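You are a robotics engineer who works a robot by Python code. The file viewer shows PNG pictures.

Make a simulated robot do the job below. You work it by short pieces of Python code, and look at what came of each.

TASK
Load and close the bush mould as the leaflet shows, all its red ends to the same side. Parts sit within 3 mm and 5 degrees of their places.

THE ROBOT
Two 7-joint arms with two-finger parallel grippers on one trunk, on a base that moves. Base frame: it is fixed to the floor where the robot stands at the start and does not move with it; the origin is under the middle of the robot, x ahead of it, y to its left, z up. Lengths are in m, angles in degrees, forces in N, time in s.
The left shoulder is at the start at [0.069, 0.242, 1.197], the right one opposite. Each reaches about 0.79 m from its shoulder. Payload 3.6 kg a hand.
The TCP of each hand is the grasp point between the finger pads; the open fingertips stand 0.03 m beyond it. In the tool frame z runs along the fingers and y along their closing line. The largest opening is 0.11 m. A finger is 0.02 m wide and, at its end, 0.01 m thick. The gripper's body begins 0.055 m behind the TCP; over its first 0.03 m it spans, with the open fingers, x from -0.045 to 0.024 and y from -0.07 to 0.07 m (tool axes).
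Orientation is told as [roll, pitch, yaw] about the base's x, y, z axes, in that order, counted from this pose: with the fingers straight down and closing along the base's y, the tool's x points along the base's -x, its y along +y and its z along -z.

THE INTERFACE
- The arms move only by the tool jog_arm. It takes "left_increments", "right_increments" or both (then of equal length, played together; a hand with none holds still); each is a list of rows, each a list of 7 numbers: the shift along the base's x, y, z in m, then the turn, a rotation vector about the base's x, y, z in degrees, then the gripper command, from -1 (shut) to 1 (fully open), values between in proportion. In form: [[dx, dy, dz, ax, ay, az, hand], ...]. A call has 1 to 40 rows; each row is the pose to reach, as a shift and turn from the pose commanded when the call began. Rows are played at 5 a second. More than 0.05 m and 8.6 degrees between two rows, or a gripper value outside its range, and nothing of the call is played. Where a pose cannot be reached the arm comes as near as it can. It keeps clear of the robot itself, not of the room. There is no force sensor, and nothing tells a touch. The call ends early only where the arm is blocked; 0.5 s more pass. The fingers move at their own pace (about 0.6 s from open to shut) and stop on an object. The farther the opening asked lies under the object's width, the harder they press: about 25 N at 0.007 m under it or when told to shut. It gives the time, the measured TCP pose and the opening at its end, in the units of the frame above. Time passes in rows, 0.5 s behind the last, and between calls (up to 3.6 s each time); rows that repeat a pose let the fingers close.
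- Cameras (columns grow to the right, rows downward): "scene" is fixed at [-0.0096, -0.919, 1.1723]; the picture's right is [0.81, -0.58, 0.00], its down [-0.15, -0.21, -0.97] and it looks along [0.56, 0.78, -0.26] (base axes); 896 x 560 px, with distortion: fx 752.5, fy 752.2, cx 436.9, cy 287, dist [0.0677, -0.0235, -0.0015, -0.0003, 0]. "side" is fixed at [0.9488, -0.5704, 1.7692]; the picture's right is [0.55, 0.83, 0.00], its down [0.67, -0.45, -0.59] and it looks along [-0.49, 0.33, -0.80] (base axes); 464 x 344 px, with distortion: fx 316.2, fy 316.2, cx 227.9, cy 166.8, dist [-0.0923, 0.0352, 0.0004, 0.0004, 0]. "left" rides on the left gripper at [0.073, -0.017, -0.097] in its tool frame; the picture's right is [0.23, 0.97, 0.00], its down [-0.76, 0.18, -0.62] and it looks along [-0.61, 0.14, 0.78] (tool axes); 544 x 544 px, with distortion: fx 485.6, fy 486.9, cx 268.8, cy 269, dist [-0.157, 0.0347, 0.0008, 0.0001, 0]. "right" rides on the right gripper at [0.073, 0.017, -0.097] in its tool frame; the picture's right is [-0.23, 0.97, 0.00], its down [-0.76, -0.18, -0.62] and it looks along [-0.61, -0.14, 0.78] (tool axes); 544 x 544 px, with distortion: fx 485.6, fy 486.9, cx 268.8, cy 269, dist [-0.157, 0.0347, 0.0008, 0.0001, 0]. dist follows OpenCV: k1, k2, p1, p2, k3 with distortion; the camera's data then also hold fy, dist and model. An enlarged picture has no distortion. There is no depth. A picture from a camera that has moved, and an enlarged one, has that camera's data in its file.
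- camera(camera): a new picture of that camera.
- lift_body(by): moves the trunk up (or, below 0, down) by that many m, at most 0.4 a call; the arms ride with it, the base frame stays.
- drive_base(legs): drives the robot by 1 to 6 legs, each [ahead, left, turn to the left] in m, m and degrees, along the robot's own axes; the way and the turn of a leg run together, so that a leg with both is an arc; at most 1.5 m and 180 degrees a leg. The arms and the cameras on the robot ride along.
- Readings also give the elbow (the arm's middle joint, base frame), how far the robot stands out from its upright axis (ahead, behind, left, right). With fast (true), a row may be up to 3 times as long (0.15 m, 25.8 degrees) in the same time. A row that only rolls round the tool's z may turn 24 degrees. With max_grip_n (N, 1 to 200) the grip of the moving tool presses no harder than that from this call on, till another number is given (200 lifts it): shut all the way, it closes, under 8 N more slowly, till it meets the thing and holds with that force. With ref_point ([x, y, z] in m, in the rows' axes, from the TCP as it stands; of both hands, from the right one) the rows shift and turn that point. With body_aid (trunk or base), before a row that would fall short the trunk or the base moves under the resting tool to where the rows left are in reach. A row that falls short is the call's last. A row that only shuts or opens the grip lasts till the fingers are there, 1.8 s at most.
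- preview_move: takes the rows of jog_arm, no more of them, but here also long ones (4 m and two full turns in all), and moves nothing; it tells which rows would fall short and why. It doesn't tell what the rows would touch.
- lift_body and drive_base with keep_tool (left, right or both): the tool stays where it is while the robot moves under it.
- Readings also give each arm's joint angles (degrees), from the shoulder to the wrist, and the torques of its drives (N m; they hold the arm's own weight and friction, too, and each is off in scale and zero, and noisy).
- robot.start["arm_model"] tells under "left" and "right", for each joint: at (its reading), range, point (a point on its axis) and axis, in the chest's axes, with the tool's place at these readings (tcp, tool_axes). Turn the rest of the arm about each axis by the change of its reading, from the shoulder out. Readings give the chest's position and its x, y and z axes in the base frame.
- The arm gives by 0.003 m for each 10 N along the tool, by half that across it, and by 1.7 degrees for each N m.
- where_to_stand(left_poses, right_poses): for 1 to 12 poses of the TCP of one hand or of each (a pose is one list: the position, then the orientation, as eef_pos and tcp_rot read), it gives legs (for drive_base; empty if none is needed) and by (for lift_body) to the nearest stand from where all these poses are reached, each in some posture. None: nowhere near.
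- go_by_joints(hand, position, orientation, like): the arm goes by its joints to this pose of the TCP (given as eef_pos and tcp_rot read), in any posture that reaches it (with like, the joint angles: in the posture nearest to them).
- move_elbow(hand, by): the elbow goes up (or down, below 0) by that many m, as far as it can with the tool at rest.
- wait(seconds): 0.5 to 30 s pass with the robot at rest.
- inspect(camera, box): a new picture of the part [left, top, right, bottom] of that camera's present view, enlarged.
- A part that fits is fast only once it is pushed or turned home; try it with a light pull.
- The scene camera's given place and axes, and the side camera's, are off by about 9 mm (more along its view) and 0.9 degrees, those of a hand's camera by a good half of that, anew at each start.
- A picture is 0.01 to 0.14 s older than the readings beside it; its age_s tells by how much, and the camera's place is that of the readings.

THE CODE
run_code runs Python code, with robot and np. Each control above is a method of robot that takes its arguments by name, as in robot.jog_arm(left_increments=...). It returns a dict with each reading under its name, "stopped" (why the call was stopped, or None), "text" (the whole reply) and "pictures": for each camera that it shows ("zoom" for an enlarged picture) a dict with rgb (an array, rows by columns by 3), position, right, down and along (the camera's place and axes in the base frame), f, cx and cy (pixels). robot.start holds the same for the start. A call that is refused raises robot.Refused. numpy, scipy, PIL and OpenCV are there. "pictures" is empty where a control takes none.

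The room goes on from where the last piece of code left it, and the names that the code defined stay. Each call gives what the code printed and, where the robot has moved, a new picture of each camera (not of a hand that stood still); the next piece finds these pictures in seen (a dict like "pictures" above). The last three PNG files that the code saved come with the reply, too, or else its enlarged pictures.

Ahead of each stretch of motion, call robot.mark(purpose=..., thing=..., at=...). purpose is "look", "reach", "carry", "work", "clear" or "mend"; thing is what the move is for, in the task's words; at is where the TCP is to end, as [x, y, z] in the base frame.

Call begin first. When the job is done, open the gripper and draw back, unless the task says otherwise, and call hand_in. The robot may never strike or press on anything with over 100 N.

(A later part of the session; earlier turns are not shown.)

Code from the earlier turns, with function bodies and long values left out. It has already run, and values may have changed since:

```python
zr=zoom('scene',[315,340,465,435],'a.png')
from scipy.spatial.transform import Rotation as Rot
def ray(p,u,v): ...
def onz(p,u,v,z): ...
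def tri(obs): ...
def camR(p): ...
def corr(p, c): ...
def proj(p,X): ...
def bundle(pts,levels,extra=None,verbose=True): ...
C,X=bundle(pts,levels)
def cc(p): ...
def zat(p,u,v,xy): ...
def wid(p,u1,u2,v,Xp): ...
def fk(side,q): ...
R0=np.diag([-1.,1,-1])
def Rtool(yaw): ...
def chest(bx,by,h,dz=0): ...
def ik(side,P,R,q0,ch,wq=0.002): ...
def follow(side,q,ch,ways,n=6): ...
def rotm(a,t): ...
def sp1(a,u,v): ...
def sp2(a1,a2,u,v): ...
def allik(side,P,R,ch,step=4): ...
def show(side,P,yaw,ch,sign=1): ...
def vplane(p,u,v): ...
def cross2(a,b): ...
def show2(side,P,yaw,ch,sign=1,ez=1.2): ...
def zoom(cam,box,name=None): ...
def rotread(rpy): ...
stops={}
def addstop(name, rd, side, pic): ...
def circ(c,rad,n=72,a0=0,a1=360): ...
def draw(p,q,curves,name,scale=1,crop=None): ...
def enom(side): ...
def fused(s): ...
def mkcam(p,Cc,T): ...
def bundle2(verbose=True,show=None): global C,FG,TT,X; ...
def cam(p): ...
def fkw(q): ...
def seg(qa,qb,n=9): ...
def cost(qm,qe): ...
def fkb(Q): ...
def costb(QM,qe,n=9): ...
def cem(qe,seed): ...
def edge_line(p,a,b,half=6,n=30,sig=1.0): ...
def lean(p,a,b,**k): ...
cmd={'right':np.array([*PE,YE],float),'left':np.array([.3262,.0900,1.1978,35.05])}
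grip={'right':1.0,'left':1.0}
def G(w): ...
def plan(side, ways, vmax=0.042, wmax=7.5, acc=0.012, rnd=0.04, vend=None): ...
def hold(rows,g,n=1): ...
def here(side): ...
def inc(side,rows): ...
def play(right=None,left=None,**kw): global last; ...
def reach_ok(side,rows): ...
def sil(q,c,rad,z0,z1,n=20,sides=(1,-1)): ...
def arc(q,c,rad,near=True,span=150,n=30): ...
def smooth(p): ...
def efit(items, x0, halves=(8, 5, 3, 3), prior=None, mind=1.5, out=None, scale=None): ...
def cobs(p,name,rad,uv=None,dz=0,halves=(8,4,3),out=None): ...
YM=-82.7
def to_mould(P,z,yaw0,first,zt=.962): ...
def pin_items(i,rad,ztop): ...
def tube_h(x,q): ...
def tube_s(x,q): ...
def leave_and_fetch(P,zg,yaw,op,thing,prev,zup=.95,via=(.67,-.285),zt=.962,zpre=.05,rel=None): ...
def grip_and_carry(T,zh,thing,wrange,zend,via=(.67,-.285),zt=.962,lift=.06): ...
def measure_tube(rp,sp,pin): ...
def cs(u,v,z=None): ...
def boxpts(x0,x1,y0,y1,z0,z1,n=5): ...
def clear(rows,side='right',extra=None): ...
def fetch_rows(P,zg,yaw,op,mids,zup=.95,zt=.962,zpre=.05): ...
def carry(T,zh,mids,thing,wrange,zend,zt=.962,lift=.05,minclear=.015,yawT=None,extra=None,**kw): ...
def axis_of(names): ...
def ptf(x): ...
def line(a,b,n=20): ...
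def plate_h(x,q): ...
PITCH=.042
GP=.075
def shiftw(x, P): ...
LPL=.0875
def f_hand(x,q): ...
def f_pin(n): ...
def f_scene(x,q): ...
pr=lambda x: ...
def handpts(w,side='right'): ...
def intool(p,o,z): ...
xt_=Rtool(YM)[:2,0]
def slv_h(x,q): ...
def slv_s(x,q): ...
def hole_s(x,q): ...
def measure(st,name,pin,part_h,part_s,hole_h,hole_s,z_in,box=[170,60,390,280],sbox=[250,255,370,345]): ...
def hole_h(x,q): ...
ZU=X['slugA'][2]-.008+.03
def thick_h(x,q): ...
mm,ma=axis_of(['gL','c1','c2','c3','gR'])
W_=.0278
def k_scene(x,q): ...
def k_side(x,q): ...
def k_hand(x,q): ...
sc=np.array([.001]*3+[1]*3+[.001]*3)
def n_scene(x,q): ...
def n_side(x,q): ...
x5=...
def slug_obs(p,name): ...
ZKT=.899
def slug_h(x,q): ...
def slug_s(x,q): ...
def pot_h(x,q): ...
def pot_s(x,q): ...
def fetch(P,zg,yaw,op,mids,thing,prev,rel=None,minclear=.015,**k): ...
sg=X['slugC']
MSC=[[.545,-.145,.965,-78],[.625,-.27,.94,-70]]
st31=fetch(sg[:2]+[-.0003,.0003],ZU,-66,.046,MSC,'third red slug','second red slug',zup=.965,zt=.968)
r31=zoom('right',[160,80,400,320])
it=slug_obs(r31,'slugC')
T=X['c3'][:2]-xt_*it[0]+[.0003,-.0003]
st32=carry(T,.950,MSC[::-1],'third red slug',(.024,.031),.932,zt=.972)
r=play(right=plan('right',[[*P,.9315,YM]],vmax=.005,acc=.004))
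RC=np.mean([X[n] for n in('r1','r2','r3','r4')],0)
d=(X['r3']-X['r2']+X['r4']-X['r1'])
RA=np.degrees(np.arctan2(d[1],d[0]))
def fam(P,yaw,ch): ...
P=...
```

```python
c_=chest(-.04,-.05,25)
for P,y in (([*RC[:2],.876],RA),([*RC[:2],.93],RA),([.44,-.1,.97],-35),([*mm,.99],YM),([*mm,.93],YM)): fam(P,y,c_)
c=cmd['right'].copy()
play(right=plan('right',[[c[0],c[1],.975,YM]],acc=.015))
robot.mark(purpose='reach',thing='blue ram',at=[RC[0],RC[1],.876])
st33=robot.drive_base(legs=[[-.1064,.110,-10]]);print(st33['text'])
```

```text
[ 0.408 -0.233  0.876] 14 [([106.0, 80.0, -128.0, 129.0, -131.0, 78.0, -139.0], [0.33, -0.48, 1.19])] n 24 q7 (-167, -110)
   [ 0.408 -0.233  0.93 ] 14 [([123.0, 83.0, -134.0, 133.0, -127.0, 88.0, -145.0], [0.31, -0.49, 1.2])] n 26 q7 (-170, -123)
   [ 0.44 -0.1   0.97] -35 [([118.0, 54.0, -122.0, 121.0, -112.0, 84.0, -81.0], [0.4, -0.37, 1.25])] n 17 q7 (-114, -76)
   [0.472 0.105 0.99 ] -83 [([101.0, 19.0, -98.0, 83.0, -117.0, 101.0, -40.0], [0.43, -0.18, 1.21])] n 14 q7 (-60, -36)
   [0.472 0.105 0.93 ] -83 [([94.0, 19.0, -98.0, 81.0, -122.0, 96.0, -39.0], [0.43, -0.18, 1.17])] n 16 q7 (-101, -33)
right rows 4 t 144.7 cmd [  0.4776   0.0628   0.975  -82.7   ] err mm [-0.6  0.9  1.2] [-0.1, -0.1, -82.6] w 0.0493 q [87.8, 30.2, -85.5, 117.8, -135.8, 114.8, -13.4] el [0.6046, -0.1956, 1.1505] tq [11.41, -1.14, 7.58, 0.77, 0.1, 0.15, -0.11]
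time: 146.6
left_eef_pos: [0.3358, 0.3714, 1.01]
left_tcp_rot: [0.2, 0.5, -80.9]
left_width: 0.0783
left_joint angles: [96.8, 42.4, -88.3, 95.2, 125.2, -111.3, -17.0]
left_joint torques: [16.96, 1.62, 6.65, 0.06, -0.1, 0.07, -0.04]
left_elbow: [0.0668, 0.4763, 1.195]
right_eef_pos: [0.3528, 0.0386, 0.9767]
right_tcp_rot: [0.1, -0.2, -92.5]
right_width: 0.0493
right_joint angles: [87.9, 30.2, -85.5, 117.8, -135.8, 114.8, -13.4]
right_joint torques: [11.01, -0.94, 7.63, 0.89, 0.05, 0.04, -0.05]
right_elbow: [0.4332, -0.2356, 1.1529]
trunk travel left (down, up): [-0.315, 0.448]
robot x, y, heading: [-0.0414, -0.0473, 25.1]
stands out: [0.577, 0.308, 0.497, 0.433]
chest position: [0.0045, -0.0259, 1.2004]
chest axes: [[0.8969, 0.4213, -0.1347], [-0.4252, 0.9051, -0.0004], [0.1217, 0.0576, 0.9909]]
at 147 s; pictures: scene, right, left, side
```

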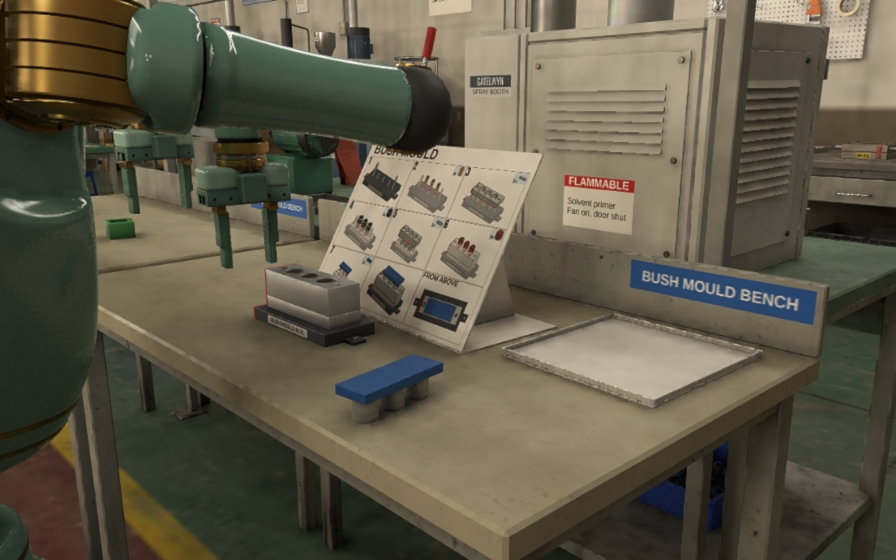

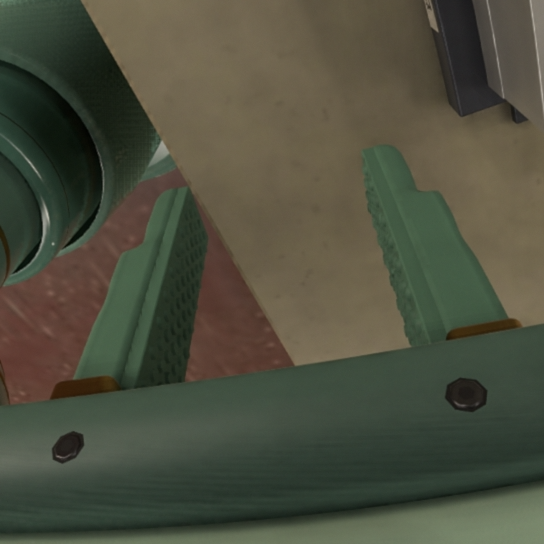

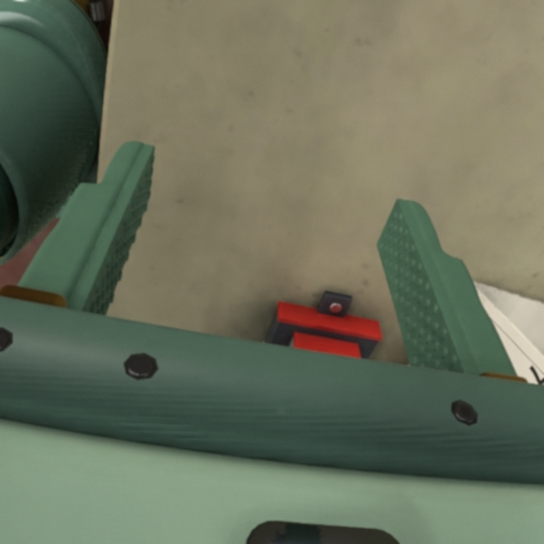

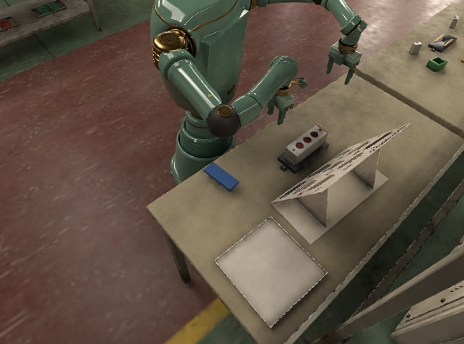

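```python
for s in ('right','left'):
    addstop(s[0].upper()+'33',st33,s,st33['pictures'][s] if s in st33.get('pictures',{}) else seen[s]);P,R=fused(stops[s[0].upper()+'33'])
    cmd[s]=np.r_[P,Rot.from_matrix(R@R0.T).as_euler('xyz',degrees=True)[2]];print(s,cmd[s])
s33=zoom('scene',[245,235,385,345]);d33=zoom('side',[270,105,350,180]);d33r=zoom('side',[185,150,265,210])
x6,info=efit([(s33,cam(s33),k_scene),(d33,cam(d33),k_side)],np.r_[mm,ZKT,ma,0,0],halves=(4,2,2),scale=sc[:6],prior=lambda x:x[4:6]/.05,mind=.7);print('thick seated',x6,info)
def ram_scene(x,q):
    T=ptf(x);L,w,h,rp,H=x[6:11]
    out=[T(line([-L+.002,w,0],[L-.002,w,0])),T(line([L,-w+.002,0],[L,w-.002,0])),T(line([-L+.002,-w,-h],[L-.002,-w,-h])),T(line([-L,-w+.002,-h],[-L,w-.002,-h])),T(line([-L,w,-.001],[-L,w,-h+.001],6)),T(line([L,-w,-.001],[L,-w,-h+.001],6))]
    c=T([-PITCH,0,-H])[0];out+=sil(q,c,rp,c[2]+.003,c[2]+.016,10)+[arc(q,c,rp-.001,True,120)]
    c=T([PITCH,0,-H])[0];out+=sil(q,c,rp,c[2]+.003,c[2]+.016,10,(1,))+[arc(q,c,rp-.001,True,120)]
    return out
def ram_side(x,q):
    T=ptf(x);L,w,h,rp,H=x[6:11]
    return [T(line([-L+.002,w,0],[L-.002,w,0])),T(line([-L,-w+.002,0],[-L,w-.002,0])),T(line([-L+.002,-w,-h],[L-.002,-w,-h])),T(line([L,-w+.002,-h],[L,w-.002,-h]))]
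x0=np.r_[RC,RA,0,0,.0635,.0236,.011,.014,.041]
x7,info=efit([(zr,cam(zr),ram_scene),(d33r,cam(d33r),ram_side)],x0,halves=(7,4,2,2),scale=np.r_[sc[:6],[.001]*5],prior=lambda x:x[4:6]/.02,mind=.7,out=['a.png']);print('ram',x7,info)
ZR=x7[2]-.014+.03
rr=plan('right',[[.385,-.12,.955,-35,G(.07)],[*x7[:2],ZR+.045,x7[3]],[*x7[:2],ZR,x7[3]]],vend=.004,rnd=.03);print(len(rr),reach_ok('right',rr))
```

```text
right [  0.3528   0.0393   0.9755 -92.5147]
left [  0.3341   0.3713   1.0102 -80.8577]
thick seated [  0.4713   0.1047   0.8989 -82.4421  -0.1456   0.7707] ['128/194', '148/166']
code34:4: RuntimeWarning: invalid value encountered in sqrt
  return [np.c_[np.tile(np.array(c[:2])+rad*(sg*nn*np.sqrt(1-s*s)-d*s),(n,1)),np.linspace(z0,z1,n)] for sg in sides]  # +1: picture-right as seen upright
ram [ 0.4081 -0.2329  0.8606 14.4921  0.1095 -0.0013  0.0637  0.0235  0.0114  0.0147  0.0413] ['169/182', '75/80']
22 True
at 147 s; pictures: scene, side, a.png
```

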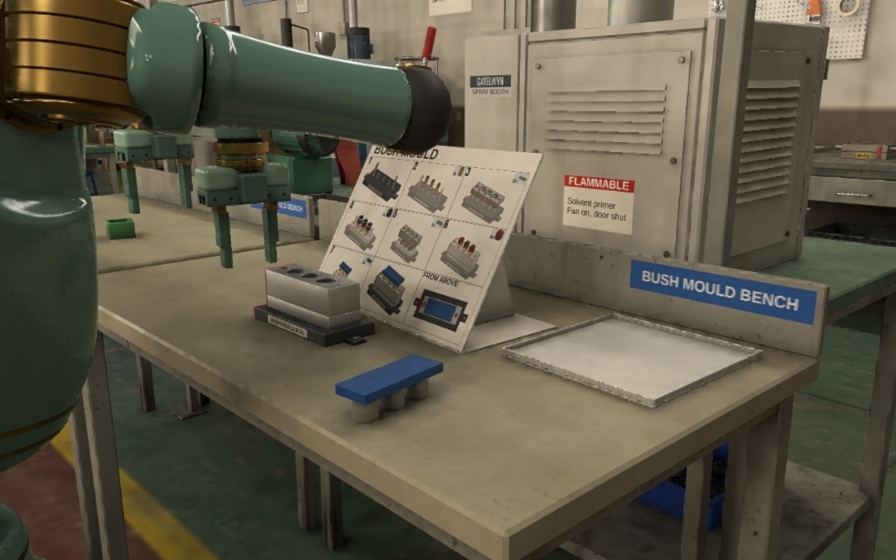

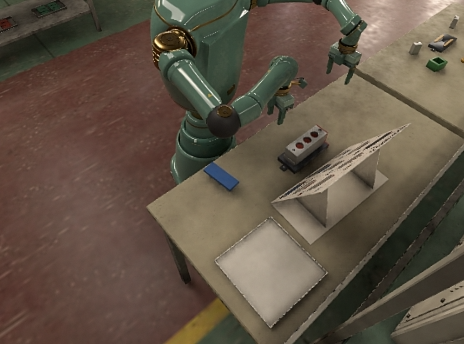

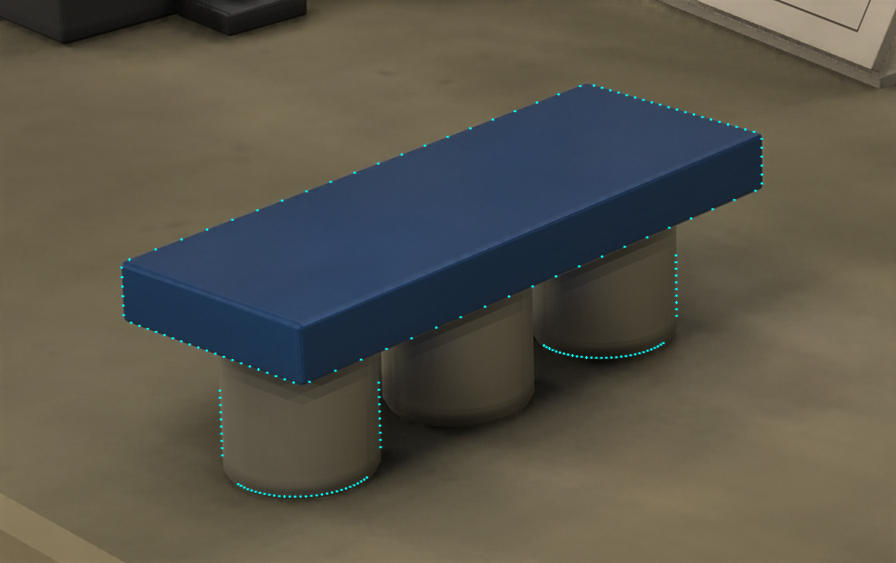

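```python
st34=play(right=rr)
r34=zoom('right',[100,0,460,360],'a.png');addstop('R34',st34,'right',r34);r34['stop']='R34'
s34=zoom('scene',[250,258,380,340],'b.png');d34=zoom('side',[272,118,340,175],'c.png')
```

```text
right rows 22 t 151.3 cmd [ 0.4081 -0.2329  0.8766 14.4921] err mm [ 0.9 -0.8  0.1] [0.2, -0.3, 14.2] w 0.0707 q [88.3, 82.3, -108.9, 128.9, -133.0, 81.7, -142.1] el [0.3161, -0.4842, 1.1788] tq [5.72, 0.81, 6.54, 1.99, 0.04, -0.04, -0.03]
at 151 s; pictures: scene, right, side, a.png, b.png, c.png
```

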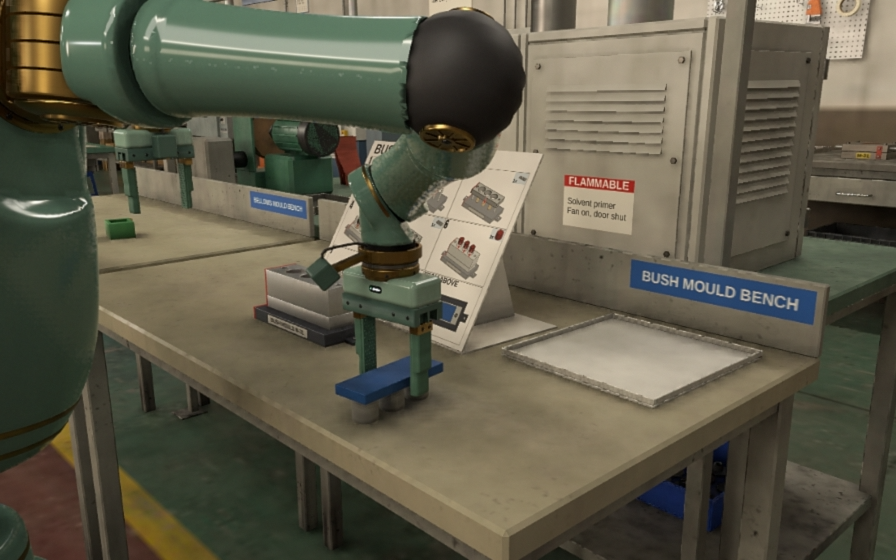

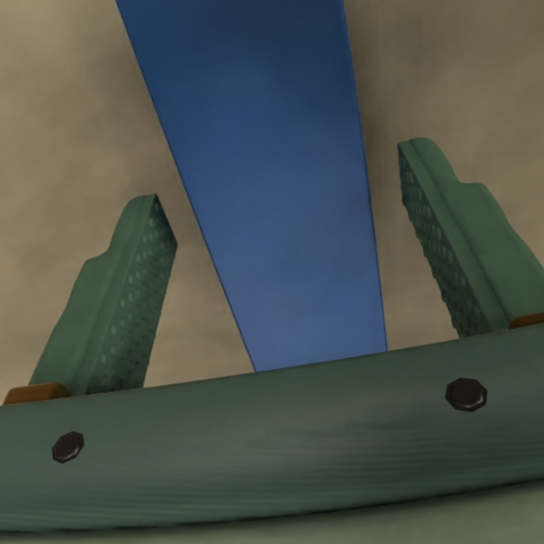

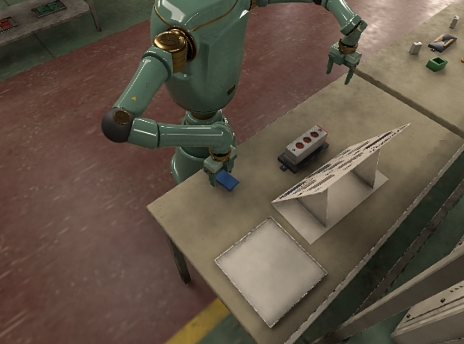

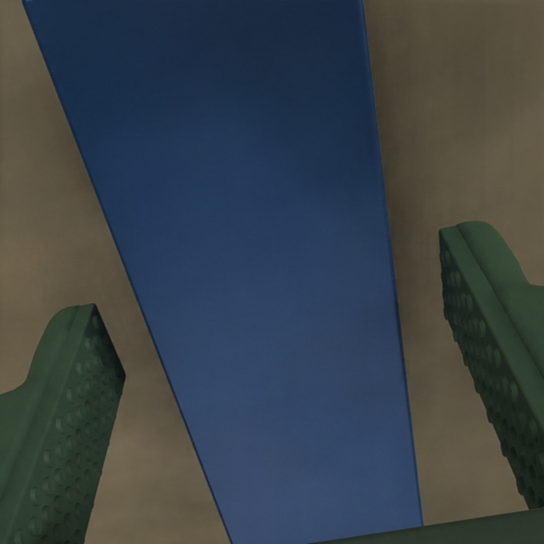

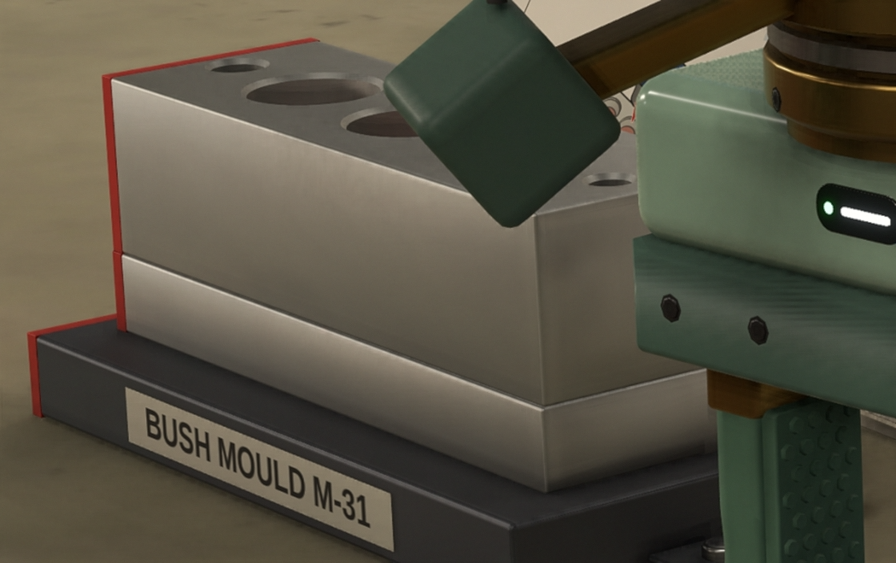

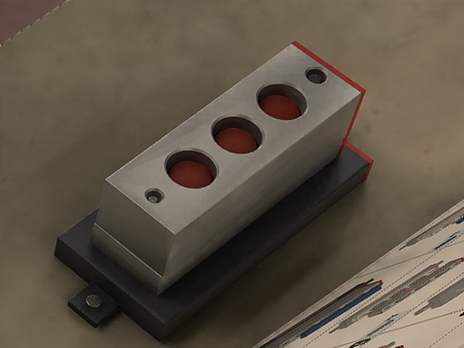

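```python
P,R=fused(stops['R34']);itr=R.T@(x7[:3]-P);print(itr,P-cmd['right'][:3])
T=np.array([.4716,.1048])-xt_*itr[0]-.6*(P-cmd['right'][:3])[:2]
PR=boxpts(-.064,.064,-.024,.024,.016,.058)
st35=carry(T,.966,[[.43,-.12,.975,-38]],'blue ram',(.043,.051),.948,zt=.986,lift=.05,extra=PR,yawT=-82.6)
r35=zoom('right',[100,0,460,360],'a.png');addstop('R35',st35,'right',r35);r35['stop']='R35'
s35=zoom('scene',[245,225,385,325],'b.png');d35=zoom('side',[270,105,350,180],'c.png')
```

```text
[0.0014 0.0001 0.0152] [ 0.0014  0.0002 -0.0008]
leaflet clearance (np.float64(0.096), 21)
right rows 2 t 152.1 cmd [ 0.4081 -0.2329  0.8766 14.4921] err mm [ 0.5 -0.5  0.6] [0.3, -0.2, 14.5] w 0.0479 q [88.3, 82.3, -108.8, 129.0, -133.1, 81.8, -142.3] el [0.3161, -0.4842, 1.1788] tq [5.03, 0.9, 5.73, 1.29, 0.14, 0.21, -0.17]
right rows 22 t 157.5 cmd [  0.471    0.1033   0.966  -82.6   ] err mm [ 1.7 -0.9 -0.2] [-0.1, -0.2, -82.4] w 0.0479 q [92.6, 20.5, -90.0, 83.3, -128.2, 106.4, -43.3] el [0.4334, -0.1841, 1.1716] tq [15.06, -0.94, 9.1, 0.94, 0.04, 0.11, -0.06]
at 158 s; pictures: scene, right, side, a.png, b.png, c.png
```

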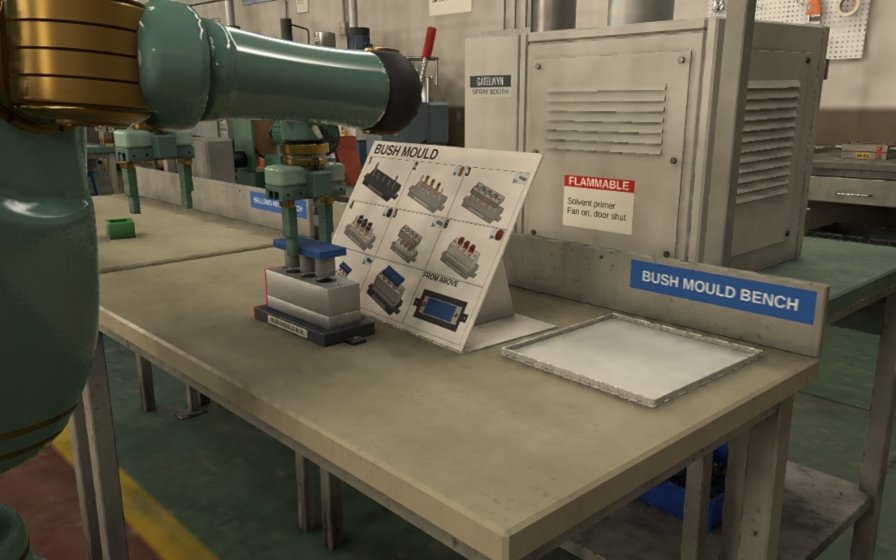

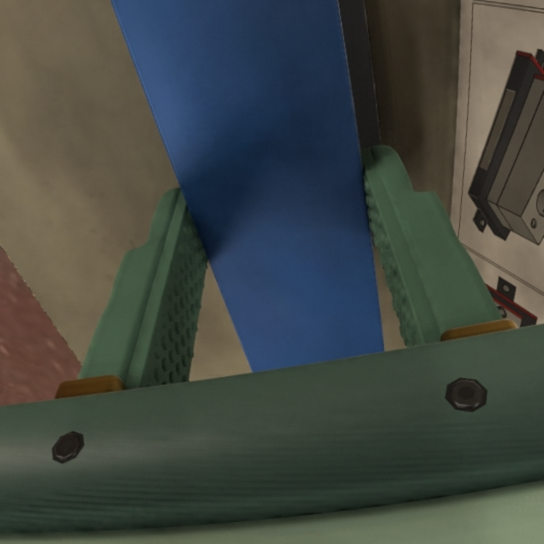

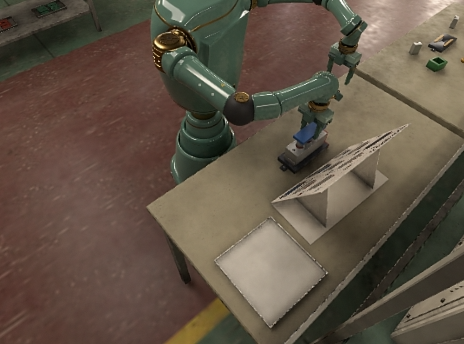

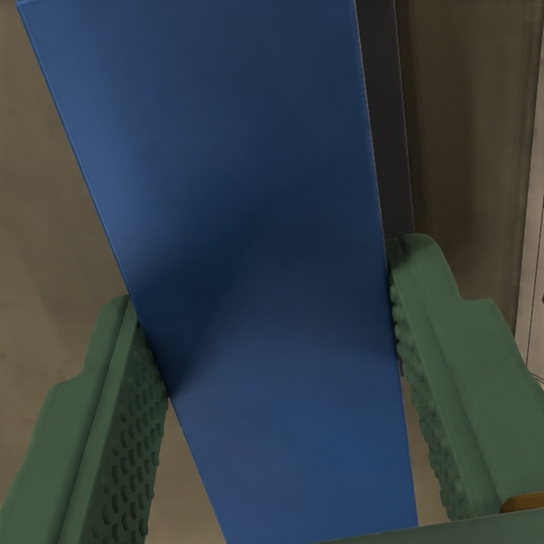

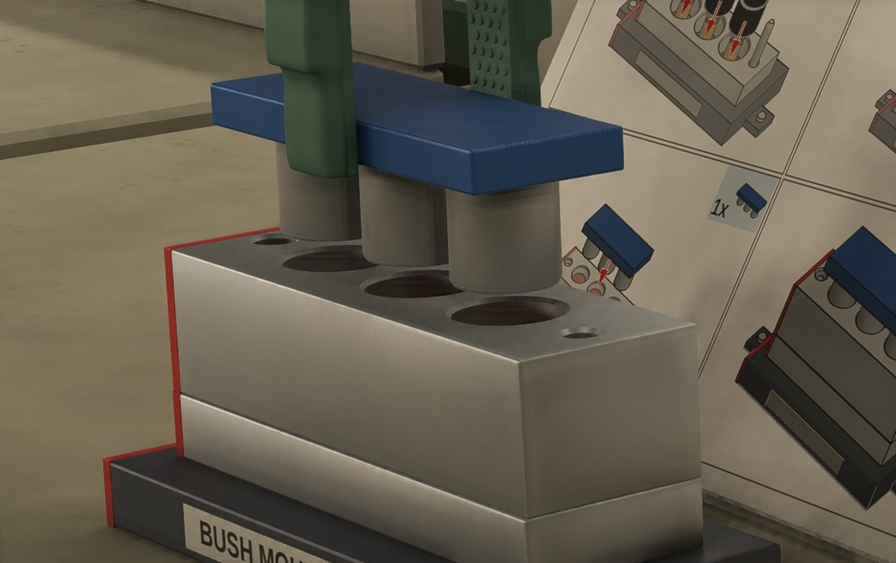

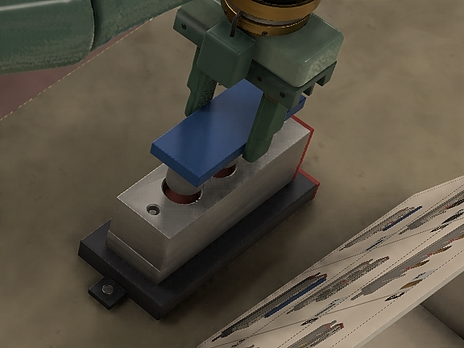

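```python
Lr,wr,hr,rp_,Hr=.0637,.0236,.0114,.0146,.0413
def ram_s(x,q):
    T=ptf(x);L,w,h=Lr,wr,hr
    out=[T(line([.03,w,0],[L-.002,w,0],12)),T(line([-L,-w+.002,0],[-L,-.005,0],8)),T(line([-L+.002,-w,-h],[-.02,-w,-h],12)),T(line([.02,-w,-h],[L-.002,-w,-h],12)),T(line([L,-w+.002,-h],[L,w-.002,-h])),T(line([-L,-w,-.001],[-L,-w,-h+.001],8)),T(line([L,w,-.001],[L,w,-h+.001],8))]
    c=T([PITCH,0,-Hr])[0];out+=sil(q,c,rp_,c[2]+.003,c[2]+.02,14)
    c=T([-PITCH,0,-Hr])[0];out+=sil(q,c,rp_,c[2]+.004,c[2]+.018,12,(-1,))
    return out
def ram_d(x,q):
    T=ptf(x);L,w,h=Lr,wr,hr
    return [T(line([.015,-w,0],[L-.002,-w,0])),T(line([L,-w+.002,-h],[L,w-.002,-h])),T(line([.018,w,-h],[L-.002,w,-h]))]
def ram_h(x,q):
    T=ptf(x);return [T(line([-.05,wr,0],[-.012,wr,0]))+x[6:9],T(line([-.05,-wr,0],[-.015,-wr,0]))+x[6:9],T(line([.015,wr,0],[.04,wr,0]))+x[6:9],T(line([.015,-wr,0],[.04,-wr,0]))+x[6:9]]
P,R=fused(stops['R35']);x0=np.r_[P+R@[itr[0],0,itr[2]],-82.5,0,0,0,0,0]
x8,info=efit([(s35,cam(s35),ram_s),(d35,cam(d35),ram_d),(r35,cam(r35),ram_h)],x0,halves=(7,4,2,2),scale=sc,prior=lambda x:np.r_[x[4:6]/.4,x[6:9]/.001],mind=.7);print('ram',x8,info)
def top_s(x,q):
    T=ptf(x);return [T(circ([PITCH,0,0],.0163,30,-150,60)),T(circ([0,0,0],.0163,20,-160,-20)),T(circ([-PITCH,0,0],.0163,20,-160,-20)),T(line([-.085,-W_,0],[-.0,-W_,0])),T(line([LPL,-W_,-.001],[LPL,-W_,-.035],12)),T(line([LPL,W_,-.001],[LPL,W_,-.02],12)),T(circ([GP,0,0],.0062,16))]
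def top_d(x,q):
    T=ptf(x);return [T(line([.05,-W_,0],[LPL-.002,-W_,0])),T(line([LPL,-W_+.002,0],[LPL,W_-.002,0])),T(circ([PITCH,0,0],.0156,20,-60,100)),T(circ([GP,0,0],.0055,14))]
x9,info=efit([(s35,cam(s35),top_s),(d35,cam(d35),top_d)],np.r_[mm,ZKT,ma,0,0],halves=(3,2,2),scale=sc[:6],prior=lambda x:x[4:6]/.005,mind=.7);print('pots',x9,info)
draw(s35,cam(s35),ram_s(x8,cam(s35))+top_s(x9,0),'a.png');draw(d35,cam(d35),ram_d(x8,0)+top_d(x9,0),'b.png',scale=2)
for a in(-1,0,1): print(((ptf(x8)([a*PITCH,0,-Hr])-ptf(x9)([a*PITCH,0,0]))[0]*1000).round(2))
```

```text
ram [  0.4717   0.1051   0.9492 -82.4885   0.095   -0.1387   0.0011   0.       0.0002] ['116/120', '58/60', '80/80']
pots [  0.4714   0.1043   0.8998 -82.4669  -0.0005   0.0001] ['125/130', '73/74']
[0.24 0.89 8.13]
[0.23 0.89 8.06]
[0.21 0.89 7.99]
at 158 s; pictures: a.png, b.png
```

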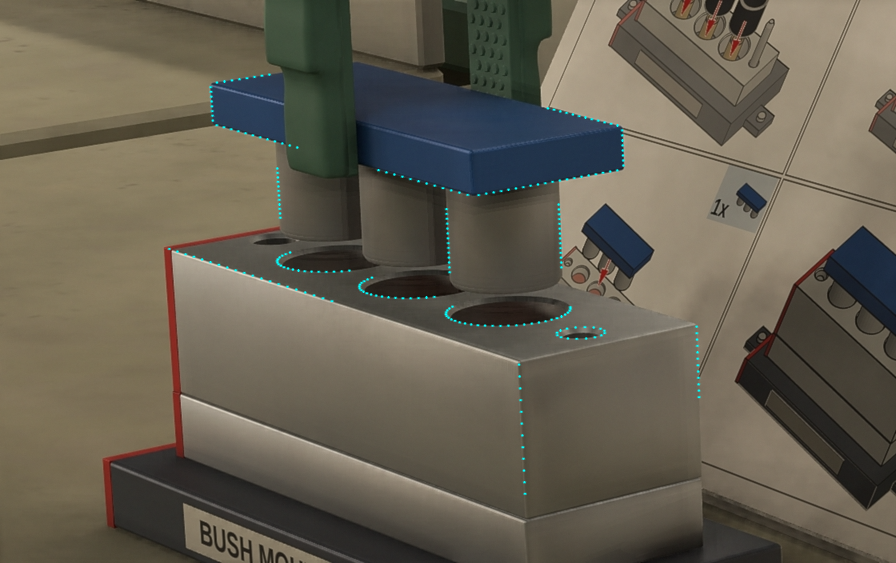

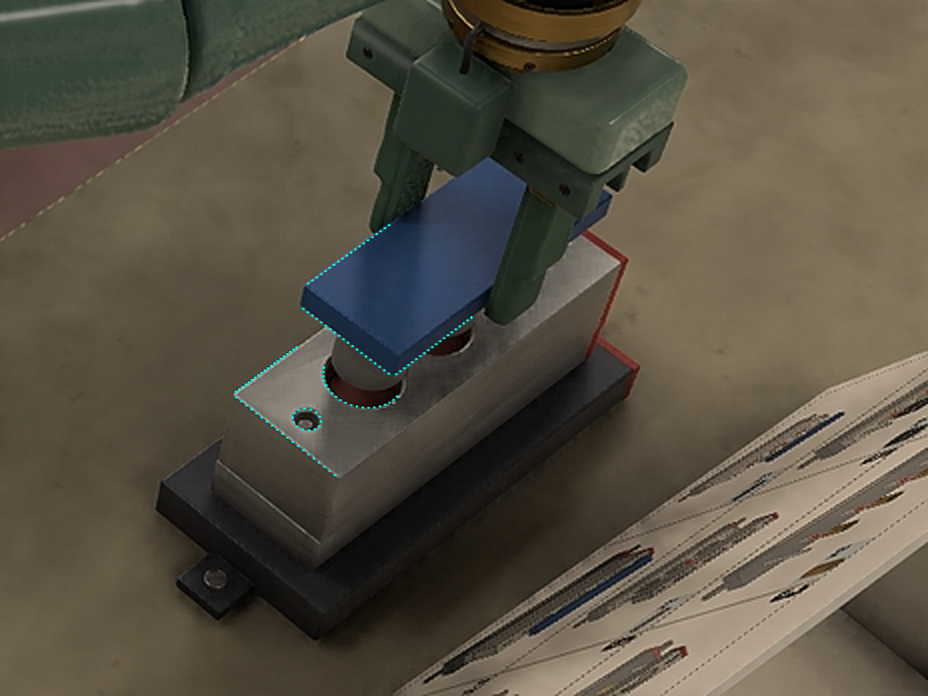

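```python
q=cam(d34);out=[]
for a in(-1,0,1):
    c=ptf(x9)([a*PITCH,0,0])[0]
    fn=lambda x,q:[arc(q,[c[0],c[1],x[0]],.0130,False,100)]
    sol=[efit([(d34,q,fn)],[ZKT-d0],halves=(4,2),mind=.7) for d0 in(.007,.009,.011)]
    print(a,[(round((x9[2]-x[0])*1000,1),i) for x,i in sol]);out+=fn(sol[1][0],q)
draw(d34,q,out,'a.png',scale=3,crop=(130,60,340,220))
```

```text
-1 [(np.float64(9.1), ['30/30']), (np.float64(9.1), ['30/30']), (np.float64(9.1), ['30/30'])]
0 [(np.float64(8.6), ['26/30']), (np.float64(8.6), ['26/30']), (np.float64(8.6), ['26/30'])]
1 [(np.float64(7.9), ['25/30']), (np.float64(7.9), ['25/30']), (np.float64(8.1), ['24/30'])]
at 158 s; pictures: a.png
```

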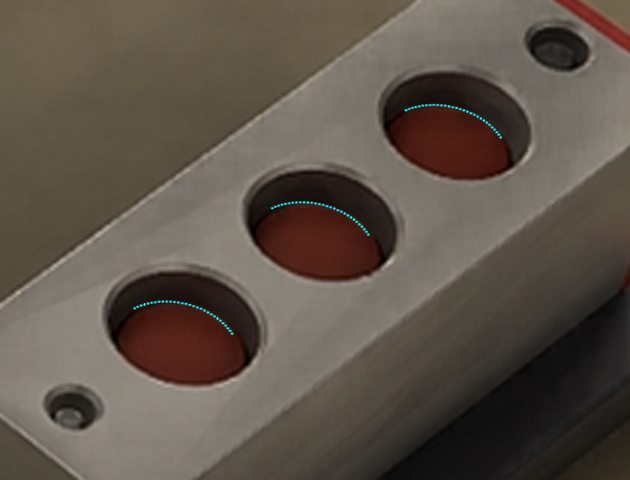

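```python
P=cmd['right'][:2]+[-.0002,-.0008]
st36=play(right=plan('right',[[*P,.961,-82.6],[*P,.9488,-82.6]],vmax=.004,acc=.003,rnd=.002,vend=.0015))
s36=zoom('scene',[245,225,385,325],'b.png');d36=zoom('side',[270,105,350,180],'c.png')
x10,info=efit([(s36,cam(s36),lambda x,q:ram_s(x,q)[:7]),(d36,cam(d36),ram_d)],np.r_[x9[:2],x8[2]-.017,-82.5,0,0],halves=(7,4,2,2),scale=sc[:6],prior=lambda x:x[4:6]/.4,mind=.7);print(x10,info,'plunger depth mm',(x9[2]-x10[2]+Hr)*1000)
```

```text
right rows 6 t 158.9 cmd [  0.4708   0.1025   0.9488 -82.6   ] err mm [0.8 0.9 2.5] [0.2, -0.1, -82.7] w 0.0479 q [91.0, 20.4, -90.5, 83.2, -129.2, 104.7, -42.1] el [0.4315, -0.1854, 1.1619] tq [12.63, -1.6, 7.47, 1.26, 0.39, 0.16, -0.17]
[  0.4712   0.1048   0.9334 -82.5422   0.0624   0.1217] ['75/80', '60/60'] plunger depth mm 7.770901062717606
at 159 s; pictures: scene, right, side, b.png, c.png
```

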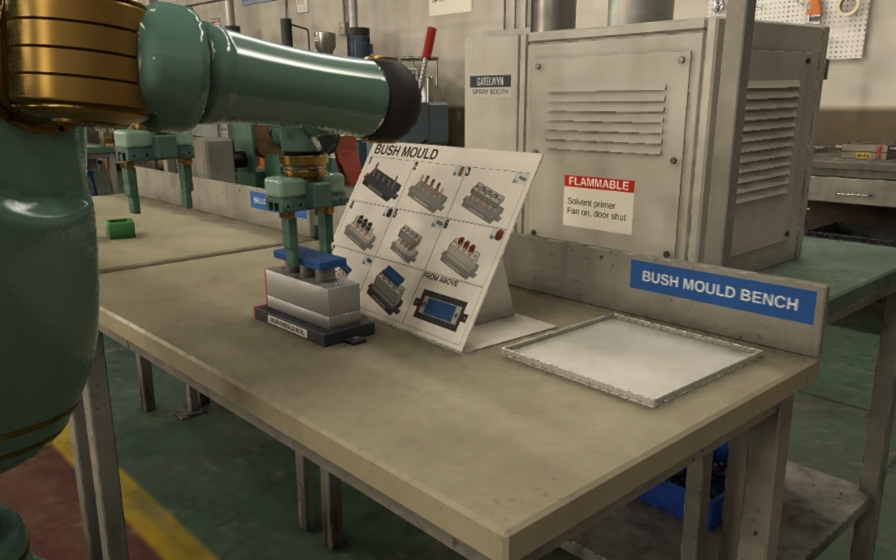

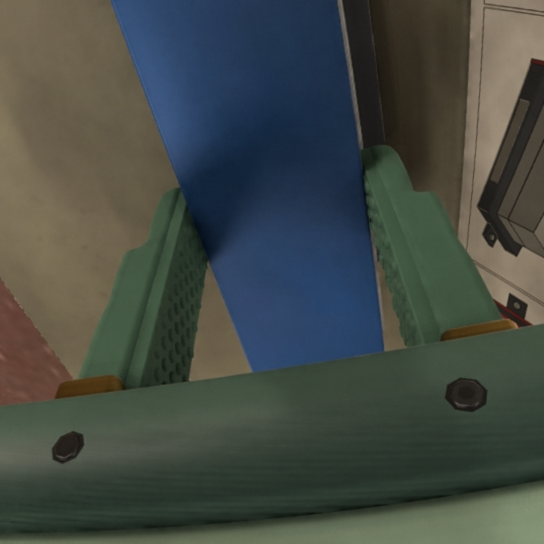

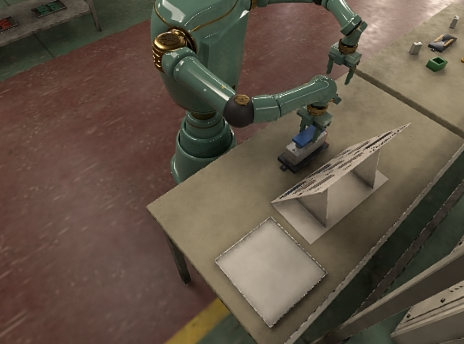

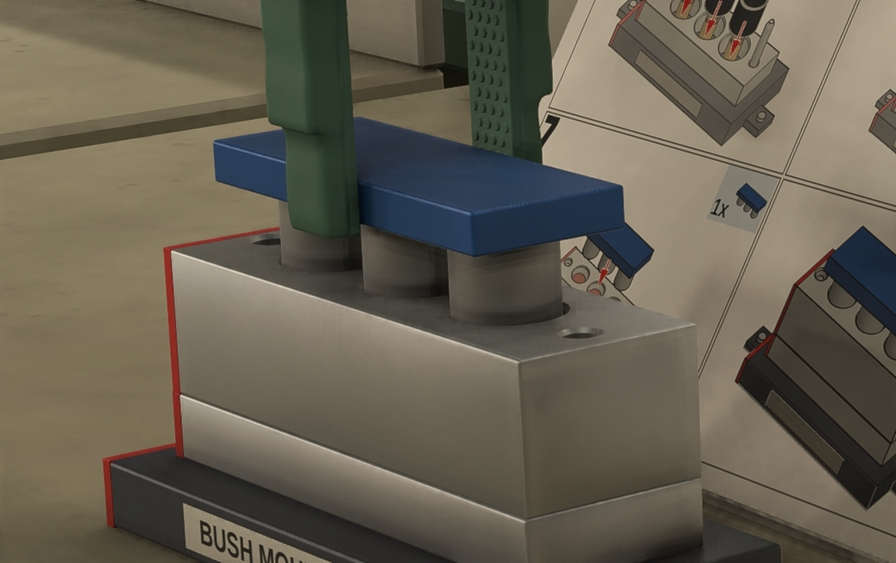

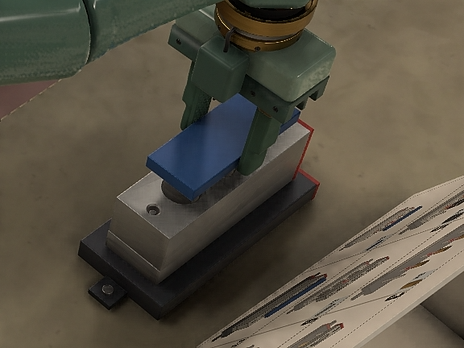

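```python
c=cmd['right'].copy()
robot.mark(purpose='clear',thing='blue ram',at=[.41,-.08,1.05])
g0=grip['right'];grip['right']=G(.08)
rr=plan('right',[[c[0],c[1],1.02,c[3]],[.41,-.08,1.05,c[3]+8,1]],rnd=.025);grip['right']=g0
assert reach_ok('right',rr)
play(right=hold(here('right'),G(.08),1)[1:])
play(right=rr)
s37=zoom('scene',[240,235,390,350],'a.png');d37=zoom('side',[268,108,348,178],'b.png');zoom('scene',[345,255,475,340],'c.png')
x11,info=efit([(s37,cam(s37),lambda x,q:ram_s(x,q)[:7]),(d37,cam(d37),ram_d)],x10,halves=(5,3,2),scale=sc[:6],prior=lambda x:x[4:6]/1.0,mind=.7);print('ram',x11,info)
x12,info=efit([(s37,cam(s37),n_scene),(d37,cam(d37),lambda x,q:n_side(x,q)[2:])],x5,halves=(3,2),scale=sc[:6],prior=lambda x:x[4:6]/.3,mind=.7);print('thin',x12,info,'thick',x9,'pins',mm,ma)
```

```text
right rows 1 t 159.5 cmd [  0.4708   0.1025   0.9488 -82.6   ] err mm [0.4 1.2 0. ] [0.2, -0.2, -82.6] w 0.0798 q [90.8, 20.3, -90.6, 83.3, -129.3, 104.6, -41.9] el [0.4319, -0.1817, 1.1578] tq [13.28, -0.37, 8.38, 0.33, 0.15, -0.02, -0.12]
right rows 10 t 162.0 cmd [  0.41  -0.08   1.05 -74.6 ] err mm [-0.6  1.1 -0.7] [-0.1, -0.3, -74.6] w 0.1095 q [102.5, 55.0, -86.7, 125.6, -122.2, 115.8, -48.0] el [0.409, -0.3648, 1.2124] tq [9.85, -1.25, 6.82, -1.17, 0.13, 0.16, -0.12]
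ram [  0.4712   0.105    0.9333 -82.5753  -0.0272   0.108 ] ['79/80', '58/60']
thin [  0.4713   0.1048   0.8582 -82.4505  -0.012    0.3321] ['86/92', '50/50'] thick [  0.4714   0.1043   0.8998 -82.4669  -0.0005   0.0001] pins [0.4716 0.105 ] -82.76258449026015
at 162 s; pictures: scene, right, side, a.png, b.png, c.png
```

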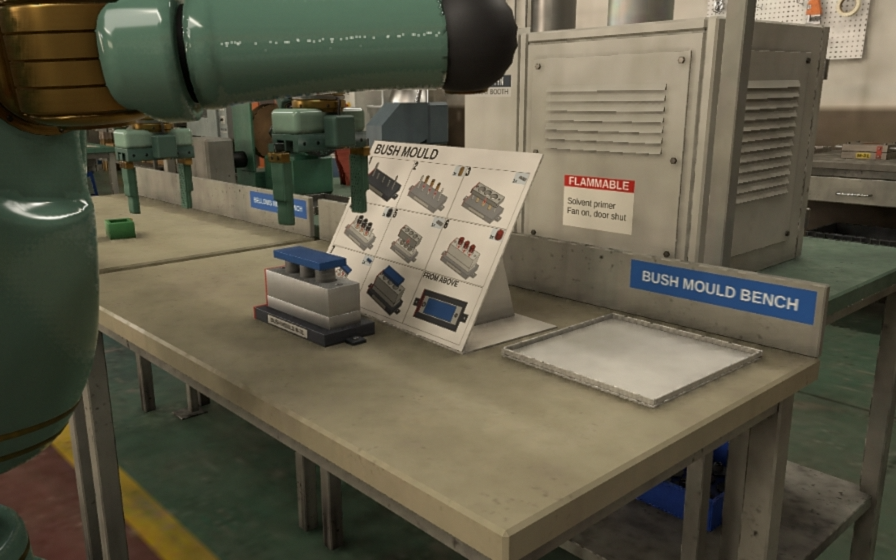

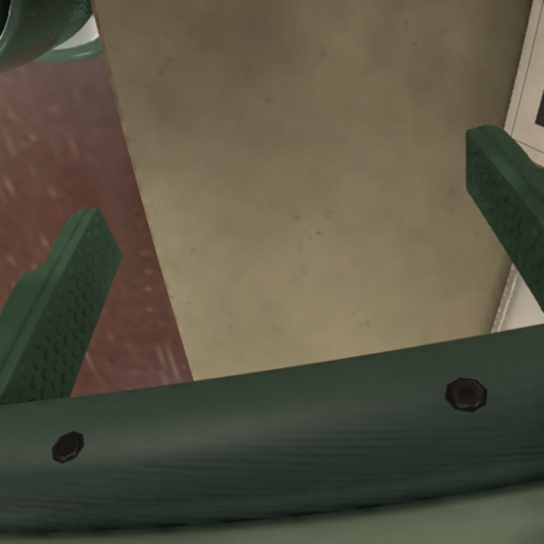

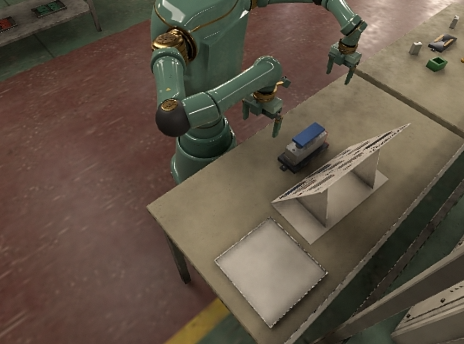

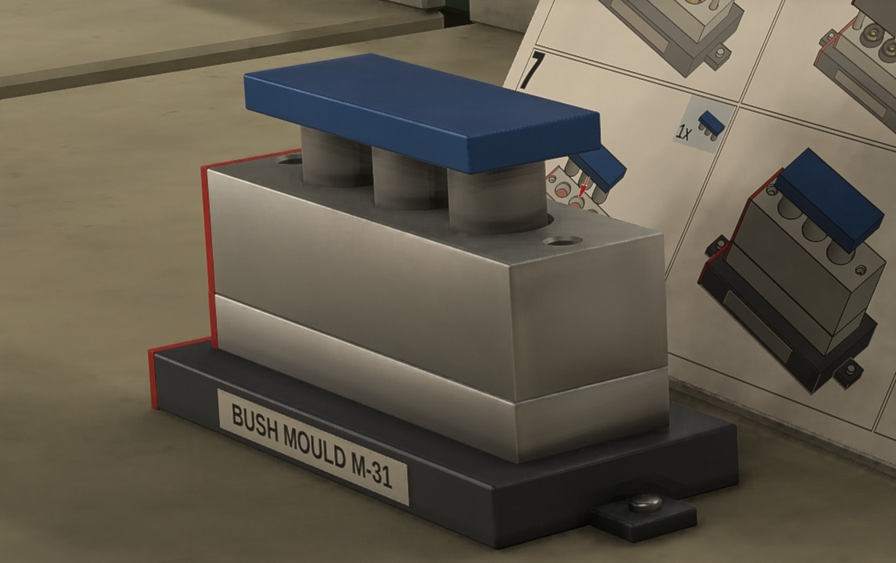

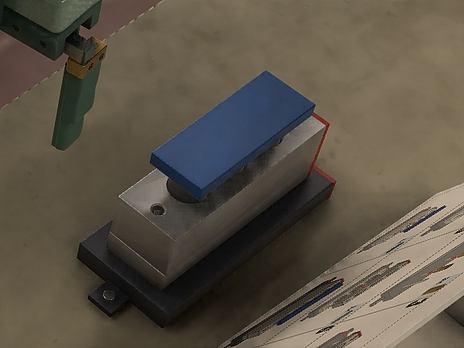

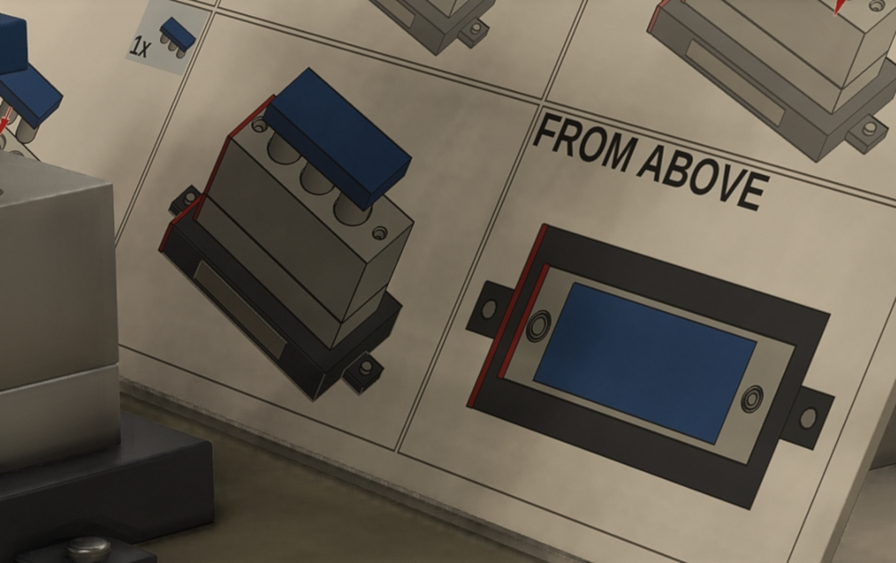

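Request:
hand_in()

```text
Handed in.
```

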